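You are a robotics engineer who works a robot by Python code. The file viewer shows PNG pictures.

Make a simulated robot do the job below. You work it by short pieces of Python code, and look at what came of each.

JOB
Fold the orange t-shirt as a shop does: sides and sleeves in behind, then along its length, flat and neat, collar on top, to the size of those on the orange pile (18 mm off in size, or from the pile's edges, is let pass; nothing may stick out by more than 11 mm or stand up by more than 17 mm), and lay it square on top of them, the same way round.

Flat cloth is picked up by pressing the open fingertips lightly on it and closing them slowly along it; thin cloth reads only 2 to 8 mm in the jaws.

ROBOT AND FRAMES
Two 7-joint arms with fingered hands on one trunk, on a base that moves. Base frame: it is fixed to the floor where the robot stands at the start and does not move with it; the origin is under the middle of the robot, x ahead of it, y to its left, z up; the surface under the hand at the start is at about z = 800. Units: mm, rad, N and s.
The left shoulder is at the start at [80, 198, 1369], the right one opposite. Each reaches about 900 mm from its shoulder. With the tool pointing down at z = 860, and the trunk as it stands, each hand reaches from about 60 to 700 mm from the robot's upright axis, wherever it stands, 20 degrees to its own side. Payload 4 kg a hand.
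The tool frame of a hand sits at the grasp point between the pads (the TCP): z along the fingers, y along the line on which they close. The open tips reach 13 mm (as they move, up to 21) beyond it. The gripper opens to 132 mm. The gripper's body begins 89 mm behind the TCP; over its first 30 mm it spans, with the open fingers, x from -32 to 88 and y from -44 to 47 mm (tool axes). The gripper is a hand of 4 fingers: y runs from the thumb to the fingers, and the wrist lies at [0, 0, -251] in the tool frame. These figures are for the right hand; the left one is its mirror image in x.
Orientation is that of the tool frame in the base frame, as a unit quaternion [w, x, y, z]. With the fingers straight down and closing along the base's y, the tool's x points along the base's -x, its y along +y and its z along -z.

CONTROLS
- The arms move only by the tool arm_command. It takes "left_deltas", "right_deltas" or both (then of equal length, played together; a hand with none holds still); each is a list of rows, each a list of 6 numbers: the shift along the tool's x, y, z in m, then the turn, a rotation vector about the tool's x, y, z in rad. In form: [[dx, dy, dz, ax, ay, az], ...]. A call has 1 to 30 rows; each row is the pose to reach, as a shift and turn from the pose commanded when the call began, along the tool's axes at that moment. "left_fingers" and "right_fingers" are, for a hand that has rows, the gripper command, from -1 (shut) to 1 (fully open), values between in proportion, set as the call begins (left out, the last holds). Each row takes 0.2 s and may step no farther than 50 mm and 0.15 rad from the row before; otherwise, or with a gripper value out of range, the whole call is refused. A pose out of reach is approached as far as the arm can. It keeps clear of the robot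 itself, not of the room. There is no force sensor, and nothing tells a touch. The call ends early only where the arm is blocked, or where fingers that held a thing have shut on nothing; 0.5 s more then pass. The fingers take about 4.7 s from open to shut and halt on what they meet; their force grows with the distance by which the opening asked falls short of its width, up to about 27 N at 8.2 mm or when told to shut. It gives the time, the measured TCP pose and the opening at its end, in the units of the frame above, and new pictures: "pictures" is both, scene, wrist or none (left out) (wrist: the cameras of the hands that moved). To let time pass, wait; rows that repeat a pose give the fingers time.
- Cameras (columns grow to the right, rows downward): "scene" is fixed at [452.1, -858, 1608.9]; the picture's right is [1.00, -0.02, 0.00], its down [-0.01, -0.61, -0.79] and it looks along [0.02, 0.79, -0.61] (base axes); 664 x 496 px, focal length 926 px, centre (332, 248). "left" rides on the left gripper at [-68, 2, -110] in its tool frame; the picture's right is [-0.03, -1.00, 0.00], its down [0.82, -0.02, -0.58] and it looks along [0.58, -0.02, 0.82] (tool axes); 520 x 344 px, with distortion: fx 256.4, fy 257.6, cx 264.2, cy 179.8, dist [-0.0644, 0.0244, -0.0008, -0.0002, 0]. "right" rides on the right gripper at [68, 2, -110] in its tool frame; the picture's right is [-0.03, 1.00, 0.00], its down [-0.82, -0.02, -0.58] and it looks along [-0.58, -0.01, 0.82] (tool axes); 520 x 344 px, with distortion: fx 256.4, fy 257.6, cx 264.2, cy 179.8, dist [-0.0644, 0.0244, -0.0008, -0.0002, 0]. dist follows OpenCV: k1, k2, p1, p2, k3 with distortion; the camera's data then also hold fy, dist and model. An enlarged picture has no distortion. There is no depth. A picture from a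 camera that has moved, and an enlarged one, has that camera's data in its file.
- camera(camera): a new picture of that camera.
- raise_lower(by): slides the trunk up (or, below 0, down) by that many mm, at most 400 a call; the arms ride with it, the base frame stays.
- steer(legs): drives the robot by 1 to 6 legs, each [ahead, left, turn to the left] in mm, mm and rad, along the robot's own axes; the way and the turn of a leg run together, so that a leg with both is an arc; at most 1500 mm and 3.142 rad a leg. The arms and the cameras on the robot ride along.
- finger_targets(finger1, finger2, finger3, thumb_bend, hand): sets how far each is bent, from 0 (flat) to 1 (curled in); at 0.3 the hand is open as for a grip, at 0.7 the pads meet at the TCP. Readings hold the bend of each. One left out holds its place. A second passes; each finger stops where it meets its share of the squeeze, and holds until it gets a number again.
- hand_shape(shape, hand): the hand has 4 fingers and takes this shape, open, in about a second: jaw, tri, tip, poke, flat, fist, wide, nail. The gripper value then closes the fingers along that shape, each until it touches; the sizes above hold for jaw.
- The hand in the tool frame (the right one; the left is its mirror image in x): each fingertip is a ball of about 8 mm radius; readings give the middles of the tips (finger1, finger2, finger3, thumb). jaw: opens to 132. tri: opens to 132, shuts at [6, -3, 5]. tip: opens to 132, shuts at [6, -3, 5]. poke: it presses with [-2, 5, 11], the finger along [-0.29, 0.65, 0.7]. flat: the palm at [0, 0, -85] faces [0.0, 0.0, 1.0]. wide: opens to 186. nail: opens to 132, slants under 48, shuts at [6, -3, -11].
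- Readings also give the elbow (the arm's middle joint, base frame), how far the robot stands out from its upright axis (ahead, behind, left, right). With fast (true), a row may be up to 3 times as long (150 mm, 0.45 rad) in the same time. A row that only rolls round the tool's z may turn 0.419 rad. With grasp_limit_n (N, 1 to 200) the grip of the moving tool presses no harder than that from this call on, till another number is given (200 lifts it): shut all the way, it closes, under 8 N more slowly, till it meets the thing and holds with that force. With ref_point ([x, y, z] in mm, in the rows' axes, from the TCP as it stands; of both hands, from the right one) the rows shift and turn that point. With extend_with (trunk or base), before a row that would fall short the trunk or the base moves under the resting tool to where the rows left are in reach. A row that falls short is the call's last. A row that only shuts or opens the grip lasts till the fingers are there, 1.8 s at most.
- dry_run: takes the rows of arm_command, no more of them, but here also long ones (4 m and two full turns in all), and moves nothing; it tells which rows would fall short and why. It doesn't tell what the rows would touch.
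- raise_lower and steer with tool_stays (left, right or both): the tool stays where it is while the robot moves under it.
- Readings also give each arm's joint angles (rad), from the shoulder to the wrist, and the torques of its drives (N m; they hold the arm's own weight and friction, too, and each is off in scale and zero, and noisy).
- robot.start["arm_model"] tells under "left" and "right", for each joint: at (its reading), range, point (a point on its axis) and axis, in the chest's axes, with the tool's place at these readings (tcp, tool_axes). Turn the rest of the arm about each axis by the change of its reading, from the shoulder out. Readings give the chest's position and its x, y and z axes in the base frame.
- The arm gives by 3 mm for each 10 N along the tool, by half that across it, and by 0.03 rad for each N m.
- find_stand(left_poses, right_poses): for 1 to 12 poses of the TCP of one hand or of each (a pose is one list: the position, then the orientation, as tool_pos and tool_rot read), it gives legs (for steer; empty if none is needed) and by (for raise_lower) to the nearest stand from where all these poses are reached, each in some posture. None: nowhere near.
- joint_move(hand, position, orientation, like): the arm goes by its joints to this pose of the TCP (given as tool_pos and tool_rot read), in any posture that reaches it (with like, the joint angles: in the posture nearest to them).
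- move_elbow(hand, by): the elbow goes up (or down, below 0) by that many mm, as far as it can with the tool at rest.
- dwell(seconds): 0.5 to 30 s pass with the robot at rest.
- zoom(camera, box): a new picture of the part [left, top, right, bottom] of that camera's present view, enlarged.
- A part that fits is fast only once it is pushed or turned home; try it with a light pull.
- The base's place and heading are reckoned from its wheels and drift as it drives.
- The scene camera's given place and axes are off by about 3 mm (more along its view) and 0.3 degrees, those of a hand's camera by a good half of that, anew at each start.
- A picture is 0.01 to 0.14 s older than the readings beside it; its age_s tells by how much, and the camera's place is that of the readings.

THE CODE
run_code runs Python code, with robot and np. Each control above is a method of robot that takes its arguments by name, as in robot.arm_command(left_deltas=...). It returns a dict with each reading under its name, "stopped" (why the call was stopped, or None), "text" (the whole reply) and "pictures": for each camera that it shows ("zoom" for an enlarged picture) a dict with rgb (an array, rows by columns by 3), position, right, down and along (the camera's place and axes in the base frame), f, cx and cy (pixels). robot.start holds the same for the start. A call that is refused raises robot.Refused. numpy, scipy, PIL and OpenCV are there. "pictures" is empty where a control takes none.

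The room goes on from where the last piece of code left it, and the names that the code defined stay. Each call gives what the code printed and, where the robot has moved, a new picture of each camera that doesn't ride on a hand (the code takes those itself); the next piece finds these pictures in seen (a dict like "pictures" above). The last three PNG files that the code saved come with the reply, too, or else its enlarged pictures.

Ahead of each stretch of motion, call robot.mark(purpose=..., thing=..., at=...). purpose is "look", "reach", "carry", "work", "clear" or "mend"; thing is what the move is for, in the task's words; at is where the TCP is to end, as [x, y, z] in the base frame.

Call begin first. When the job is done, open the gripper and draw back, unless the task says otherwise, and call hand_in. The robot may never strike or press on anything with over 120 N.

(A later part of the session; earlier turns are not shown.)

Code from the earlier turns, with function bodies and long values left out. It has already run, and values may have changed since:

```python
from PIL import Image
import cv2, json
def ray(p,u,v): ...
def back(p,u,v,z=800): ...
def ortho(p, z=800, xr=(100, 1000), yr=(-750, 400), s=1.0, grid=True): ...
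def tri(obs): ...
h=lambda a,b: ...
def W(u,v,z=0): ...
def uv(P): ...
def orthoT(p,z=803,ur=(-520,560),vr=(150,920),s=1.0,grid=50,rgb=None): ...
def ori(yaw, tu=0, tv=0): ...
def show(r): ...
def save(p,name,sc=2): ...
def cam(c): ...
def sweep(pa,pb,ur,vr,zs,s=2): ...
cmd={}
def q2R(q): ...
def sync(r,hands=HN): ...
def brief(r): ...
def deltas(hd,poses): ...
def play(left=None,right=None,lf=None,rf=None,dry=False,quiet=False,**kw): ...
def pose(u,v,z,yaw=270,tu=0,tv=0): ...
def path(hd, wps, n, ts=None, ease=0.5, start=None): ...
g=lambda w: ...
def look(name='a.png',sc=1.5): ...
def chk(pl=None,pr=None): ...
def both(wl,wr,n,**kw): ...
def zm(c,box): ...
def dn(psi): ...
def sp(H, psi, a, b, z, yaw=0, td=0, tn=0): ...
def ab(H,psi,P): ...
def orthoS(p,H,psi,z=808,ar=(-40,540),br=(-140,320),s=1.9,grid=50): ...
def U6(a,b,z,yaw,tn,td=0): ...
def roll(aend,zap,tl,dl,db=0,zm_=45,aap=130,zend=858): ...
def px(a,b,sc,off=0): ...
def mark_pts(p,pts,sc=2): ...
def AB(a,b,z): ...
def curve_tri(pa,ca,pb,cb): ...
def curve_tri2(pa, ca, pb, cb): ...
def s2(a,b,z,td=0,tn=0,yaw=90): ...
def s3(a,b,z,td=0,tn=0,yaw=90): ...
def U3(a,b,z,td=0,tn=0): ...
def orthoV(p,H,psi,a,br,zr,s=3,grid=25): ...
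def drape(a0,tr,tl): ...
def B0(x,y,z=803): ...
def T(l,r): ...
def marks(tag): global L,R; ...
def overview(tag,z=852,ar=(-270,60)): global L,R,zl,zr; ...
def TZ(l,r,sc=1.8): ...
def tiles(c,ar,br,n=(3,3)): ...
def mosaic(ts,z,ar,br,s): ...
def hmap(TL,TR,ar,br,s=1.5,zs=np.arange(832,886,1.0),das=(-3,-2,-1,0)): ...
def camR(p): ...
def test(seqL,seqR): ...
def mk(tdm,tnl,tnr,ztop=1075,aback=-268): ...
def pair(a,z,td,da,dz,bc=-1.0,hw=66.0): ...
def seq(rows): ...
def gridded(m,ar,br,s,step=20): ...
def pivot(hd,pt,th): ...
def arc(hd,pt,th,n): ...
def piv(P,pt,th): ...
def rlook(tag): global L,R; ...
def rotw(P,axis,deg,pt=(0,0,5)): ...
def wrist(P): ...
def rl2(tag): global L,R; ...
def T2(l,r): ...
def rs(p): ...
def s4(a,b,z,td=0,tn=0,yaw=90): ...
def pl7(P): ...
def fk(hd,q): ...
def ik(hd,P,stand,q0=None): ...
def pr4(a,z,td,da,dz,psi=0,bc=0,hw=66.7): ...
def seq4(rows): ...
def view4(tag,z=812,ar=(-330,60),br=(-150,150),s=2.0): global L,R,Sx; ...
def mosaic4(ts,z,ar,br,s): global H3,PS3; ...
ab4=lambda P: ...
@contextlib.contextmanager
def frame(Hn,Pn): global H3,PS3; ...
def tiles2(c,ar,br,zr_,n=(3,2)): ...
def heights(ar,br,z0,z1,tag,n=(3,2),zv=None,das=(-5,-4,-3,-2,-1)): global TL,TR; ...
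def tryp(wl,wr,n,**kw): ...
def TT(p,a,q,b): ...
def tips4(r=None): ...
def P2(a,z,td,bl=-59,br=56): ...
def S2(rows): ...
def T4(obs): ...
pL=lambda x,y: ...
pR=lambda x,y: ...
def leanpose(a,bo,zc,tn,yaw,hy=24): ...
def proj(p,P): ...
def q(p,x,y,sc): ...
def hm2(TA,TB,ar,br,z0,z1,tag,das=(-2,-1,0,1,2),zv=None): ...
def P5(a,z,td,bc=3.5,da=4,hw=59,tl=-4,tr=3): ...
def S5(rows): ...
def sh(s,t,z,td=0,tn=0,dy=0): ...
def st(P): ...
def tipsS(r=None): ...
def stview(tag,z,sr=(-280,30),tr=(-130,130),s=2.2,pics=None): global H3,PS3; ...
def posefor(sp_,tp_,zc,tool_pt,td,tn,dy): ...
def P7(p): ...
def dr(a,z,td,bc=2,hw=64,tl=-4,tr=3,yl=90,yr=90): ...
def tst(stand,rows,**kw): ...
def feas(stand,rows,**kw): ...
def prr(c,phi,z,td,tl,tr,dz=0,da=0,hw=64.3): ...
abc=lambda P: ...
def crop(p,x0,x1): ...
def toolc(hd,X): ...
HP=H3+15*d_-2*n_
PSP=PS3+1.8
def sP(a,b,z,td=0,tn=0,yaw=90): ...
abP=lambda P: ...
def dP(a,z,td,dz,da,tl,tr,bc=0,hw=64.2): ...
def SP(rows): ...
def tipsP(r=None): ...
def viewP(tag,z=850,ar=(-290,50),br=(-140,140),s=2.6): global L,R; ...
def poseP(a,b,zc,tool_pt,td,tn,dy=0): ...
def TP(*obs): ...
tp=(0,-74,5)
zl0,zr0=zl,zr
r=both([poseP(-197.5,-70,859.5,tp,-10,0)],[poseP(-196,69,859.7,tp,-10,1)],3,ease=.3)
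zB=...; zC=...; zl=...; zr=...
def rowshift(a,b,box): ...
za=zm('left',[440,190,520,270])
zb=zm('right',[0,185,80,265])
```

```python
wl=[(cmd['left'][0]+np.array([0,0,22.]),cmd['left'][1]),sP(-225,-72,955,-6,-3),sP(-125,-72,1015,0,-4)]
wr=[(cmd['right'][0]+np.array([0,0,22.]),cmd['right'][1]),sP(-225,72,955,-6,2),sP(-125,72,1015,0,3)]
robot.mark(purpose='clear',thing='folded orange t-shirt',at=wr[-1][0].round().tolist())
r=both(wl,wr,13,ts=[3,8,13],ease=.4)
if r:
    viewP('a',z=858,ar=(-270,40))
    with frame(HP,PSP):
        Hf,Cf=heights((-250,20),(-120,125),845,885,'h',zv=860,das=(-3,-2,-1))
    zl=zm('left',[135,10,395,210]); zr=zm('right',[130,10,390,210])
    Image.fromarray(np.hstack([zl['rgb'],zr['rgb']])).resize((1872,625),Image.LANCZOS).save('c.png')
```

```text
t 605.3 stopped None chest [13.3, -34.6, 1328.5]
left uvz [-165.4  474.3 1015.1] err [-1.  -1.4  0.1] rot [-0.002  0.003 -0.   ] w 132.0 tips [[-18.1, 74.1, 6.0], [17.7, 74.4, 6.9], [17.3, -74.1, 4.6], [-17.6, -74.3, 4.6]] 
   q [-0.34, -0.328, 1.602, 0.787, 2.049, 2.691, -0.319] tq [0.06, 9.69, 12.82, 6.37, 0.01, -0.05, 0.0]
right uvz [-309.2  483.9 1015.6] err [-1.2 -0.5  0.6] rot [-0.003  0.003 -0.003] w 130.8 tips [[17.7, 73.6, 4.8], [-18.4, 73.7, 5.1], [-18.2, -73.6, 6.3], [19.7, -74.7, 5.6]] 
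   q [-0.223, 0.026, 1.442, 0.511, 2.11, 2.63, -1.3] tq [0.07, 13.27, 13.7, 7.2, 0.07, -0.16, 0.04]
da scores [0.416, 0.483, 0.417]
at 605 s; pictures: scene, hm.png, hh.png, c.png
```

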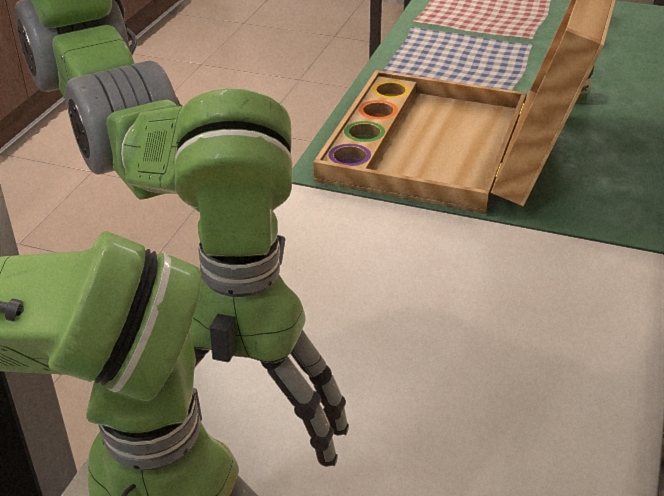

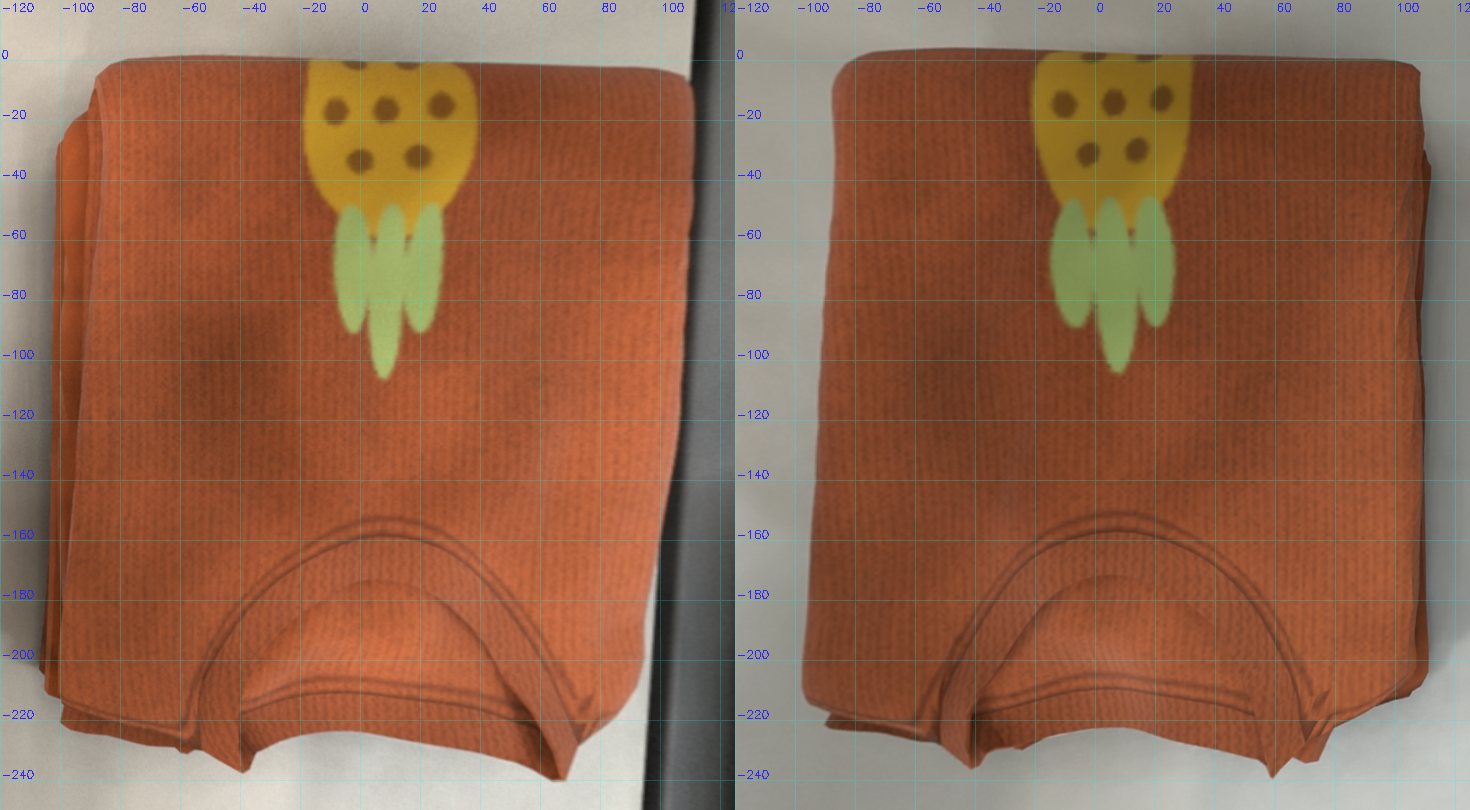

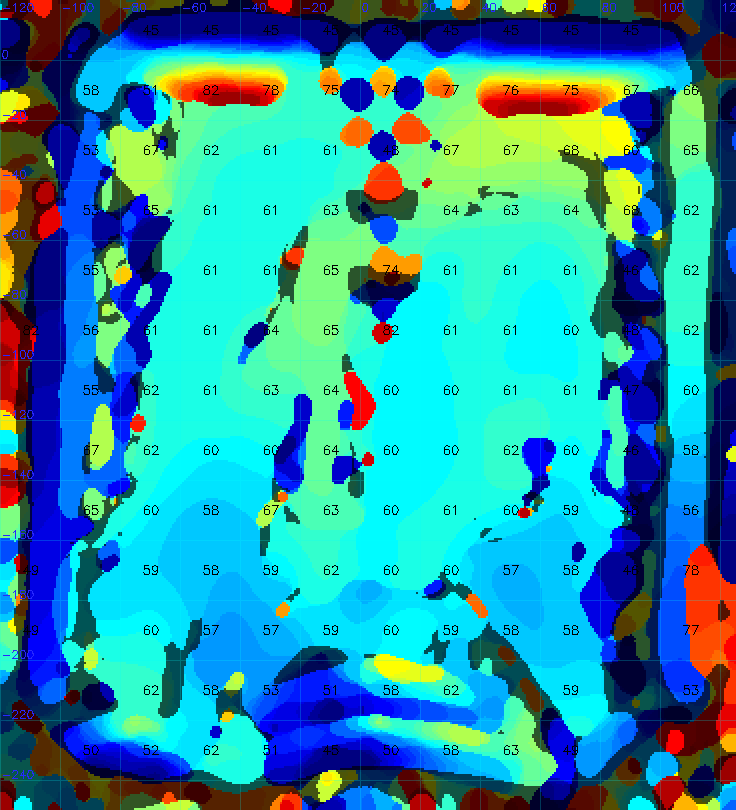

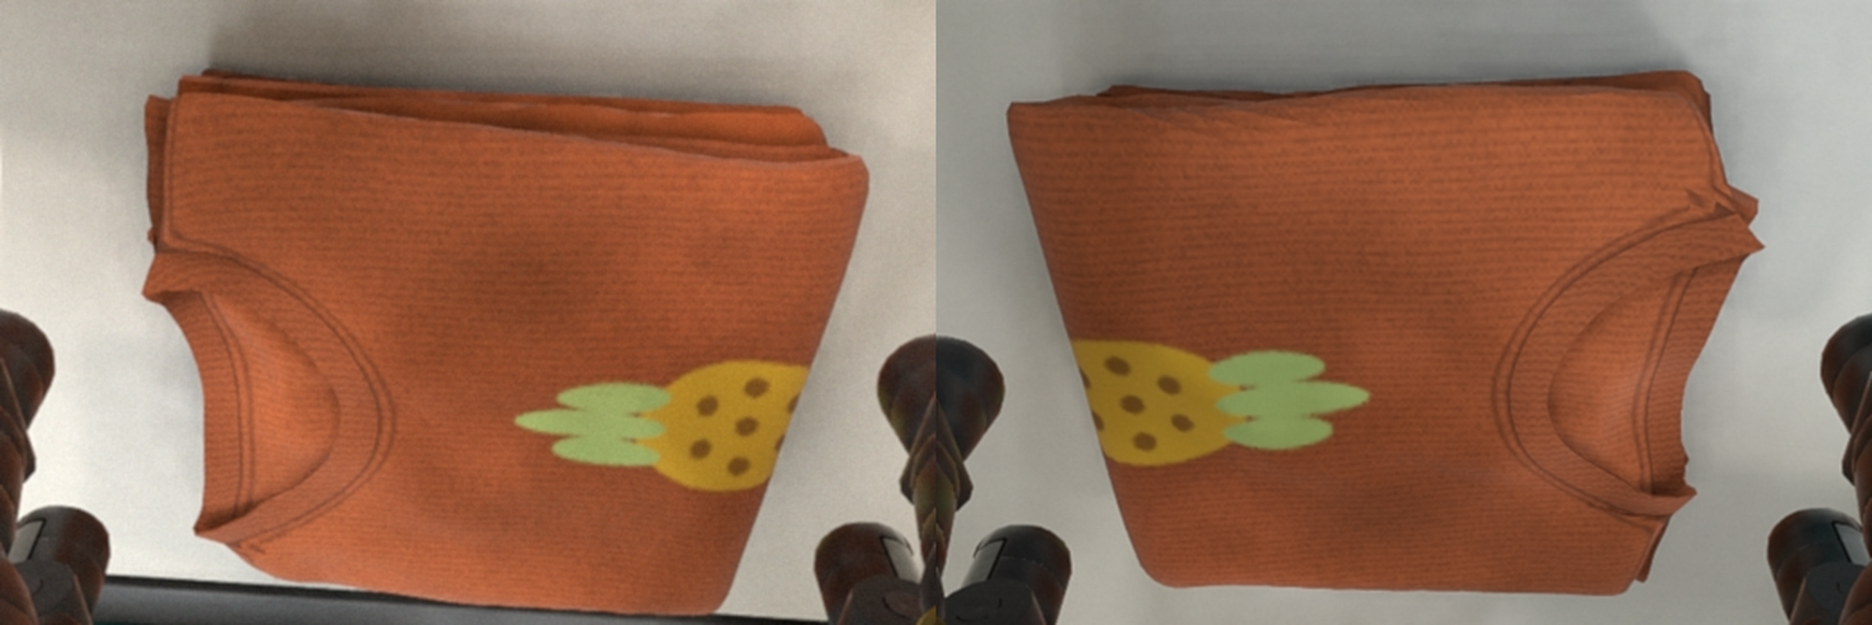

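```python
zA=zm('left',[145,25,215,115]); zB=zm('right',[305,140,375,210]); zC=zm('left',[160,135,230,205]); zD=zm('right',[315,25,385,105])
Image.fromarray(np.vstack([np.hstack([zA['rgb'],zB['rgb']]),np.hstack([zC['rgb'],zD['rgb']])])).resize((1560,1041),Image.LANCZOS).save('a.png')
```

```text
at 605 s; pictures: a.png
```

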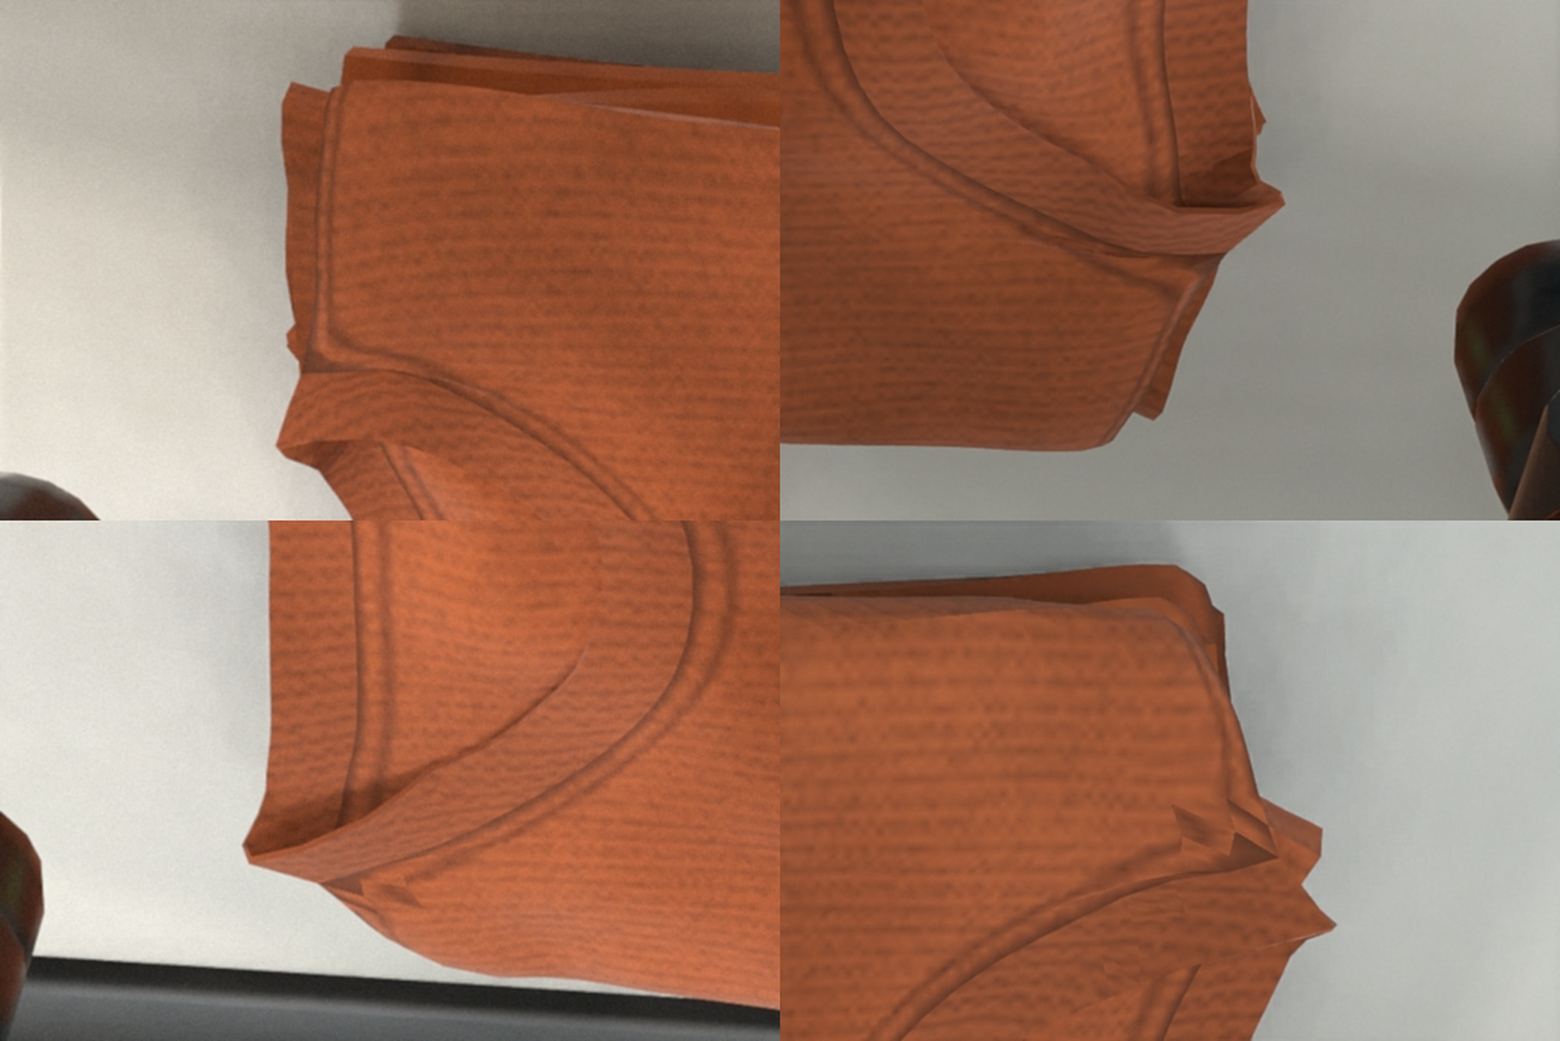

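```python
print('L hem corner',TP((zA,283,100,1.5),(zB,1161-780,415,1.5)))
print('L shoulder',TP((zA,331,88,1.5),(zB,1112-780,440,1.5)))
print('L neck pt',TP((zA,277,444,1.5),(zB,1285-780,203,1.5)))
print('L neck root',TP((zA,303,372,1.5),(zB,1222-780,255,1.5)))
print('pile L neck',TP((zA,288,342,1.5),(zB,1266-780,123,1.5)))
print('R neck pt',TP((zC,244,850-520,1.5),(zD,1336-780,925-520,1.5)))
print('R neck root',TP((zC,322,882-520,1.5),(zD,1278-780,856-520,1.5)))
for z_ in (845.,852.): print(z_,'R shoulder',abP(back(zD,*px(1180-780,625-520,1.5),z_)),'R hem',abP(back(zD,*px(1322-780,830-520,1.5),z_)))
sc=1.8
print('left edge',[abP(back(zl,*px(x,y,sc),z_)).tolist() for x,y,z_ in ((185,95,856.),(450,122,855.),(700,150,852.),(840,150,852.))])
print('right edge',[abP(back(zr,*px(x-936,y,sc),z_)).tolist() for x,y,z_ in ((1670,92,850.),(1450,86,852.),(1300,98,854.),(1130,100,856.),(1012,102,858.))])
print('far edge',[abP(back(zl,*px(x,y,sc),858.)).tolist() for x,y in ((868,185),(805,385),(730,595))])
v=Hf[(Cf>0.6)]; print('top median',np.median(v),np.percentile(Hf[45:330,60:290][Cf[45:330,60:290]>0.6],[5,50,95]))
save(cam('scene'),'b.png',1.3)
```

```text
L hem corner ([-225.4, -96.0, 852.5], [0.2, 0.2])
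L shoulder ([-215.8, -98.7, 856.3], [0.1, 0.1])
L neck pt ([-236.2, -40.2, 861.5], [0.4, 0.4])
L neck root ([-228.9, -53.0, 859.1], [0.7, 0.7])
pile L neck ([-243.7, -47.2, 826.6], [0.3, 0.3])
R neck pt ([-237.6, 60.8, 865.6], [0.4, 0.4])
R neck root ([-226.9, 70.8, 862.2], [0.1, 0.1])
845.0 R shoulder [-210.6  100.6  845. ] R hem [-239.8   69.6  845. ]
852.0 R shoulder [-208.5  101.8  852. ] R hem [-237.    71.6  852. ]
left edge [[-211.6, -99.4, 856.0], [-132.3, -93.8, 855.0], [-53.2, -87.0, 852.0], [-9.0, -88.1, 852.0]]
right edge [[-202.8, 103.8, 850.0], [-135.2, 107.6, 852.0], [-89.5, 106.0, 854.0], [-38.2, 107.2, 856.0], [-3.2, 108.0, 858.0]]
far edge [[0.6, -79.4, 858.0], [1.8, -8.5, 858.0], [-0.5, 100.3, 858.0]]
top median 861.0 [857. 861. 875.]
at 605 s; pictures: b.png
```

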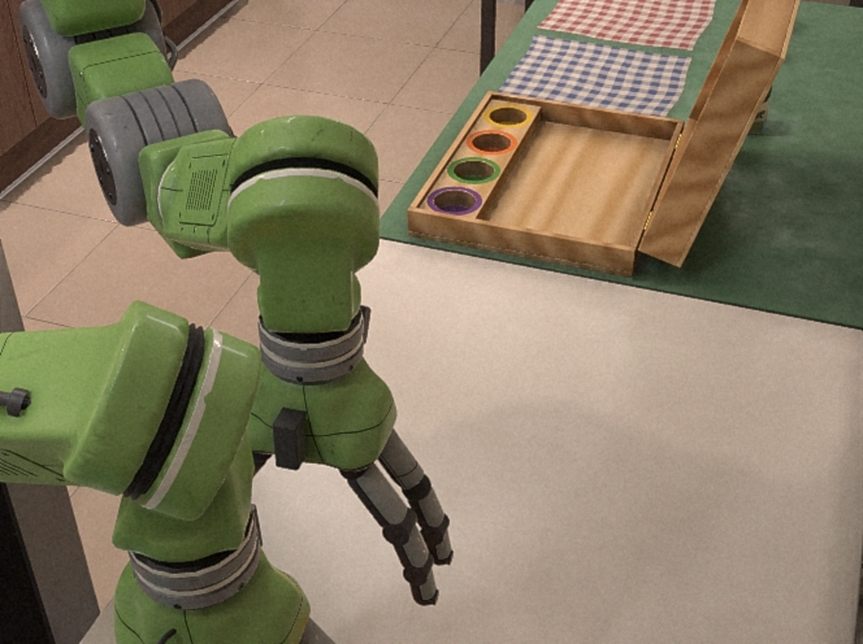

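Request:
hand_in()

```text
Handed in.
```

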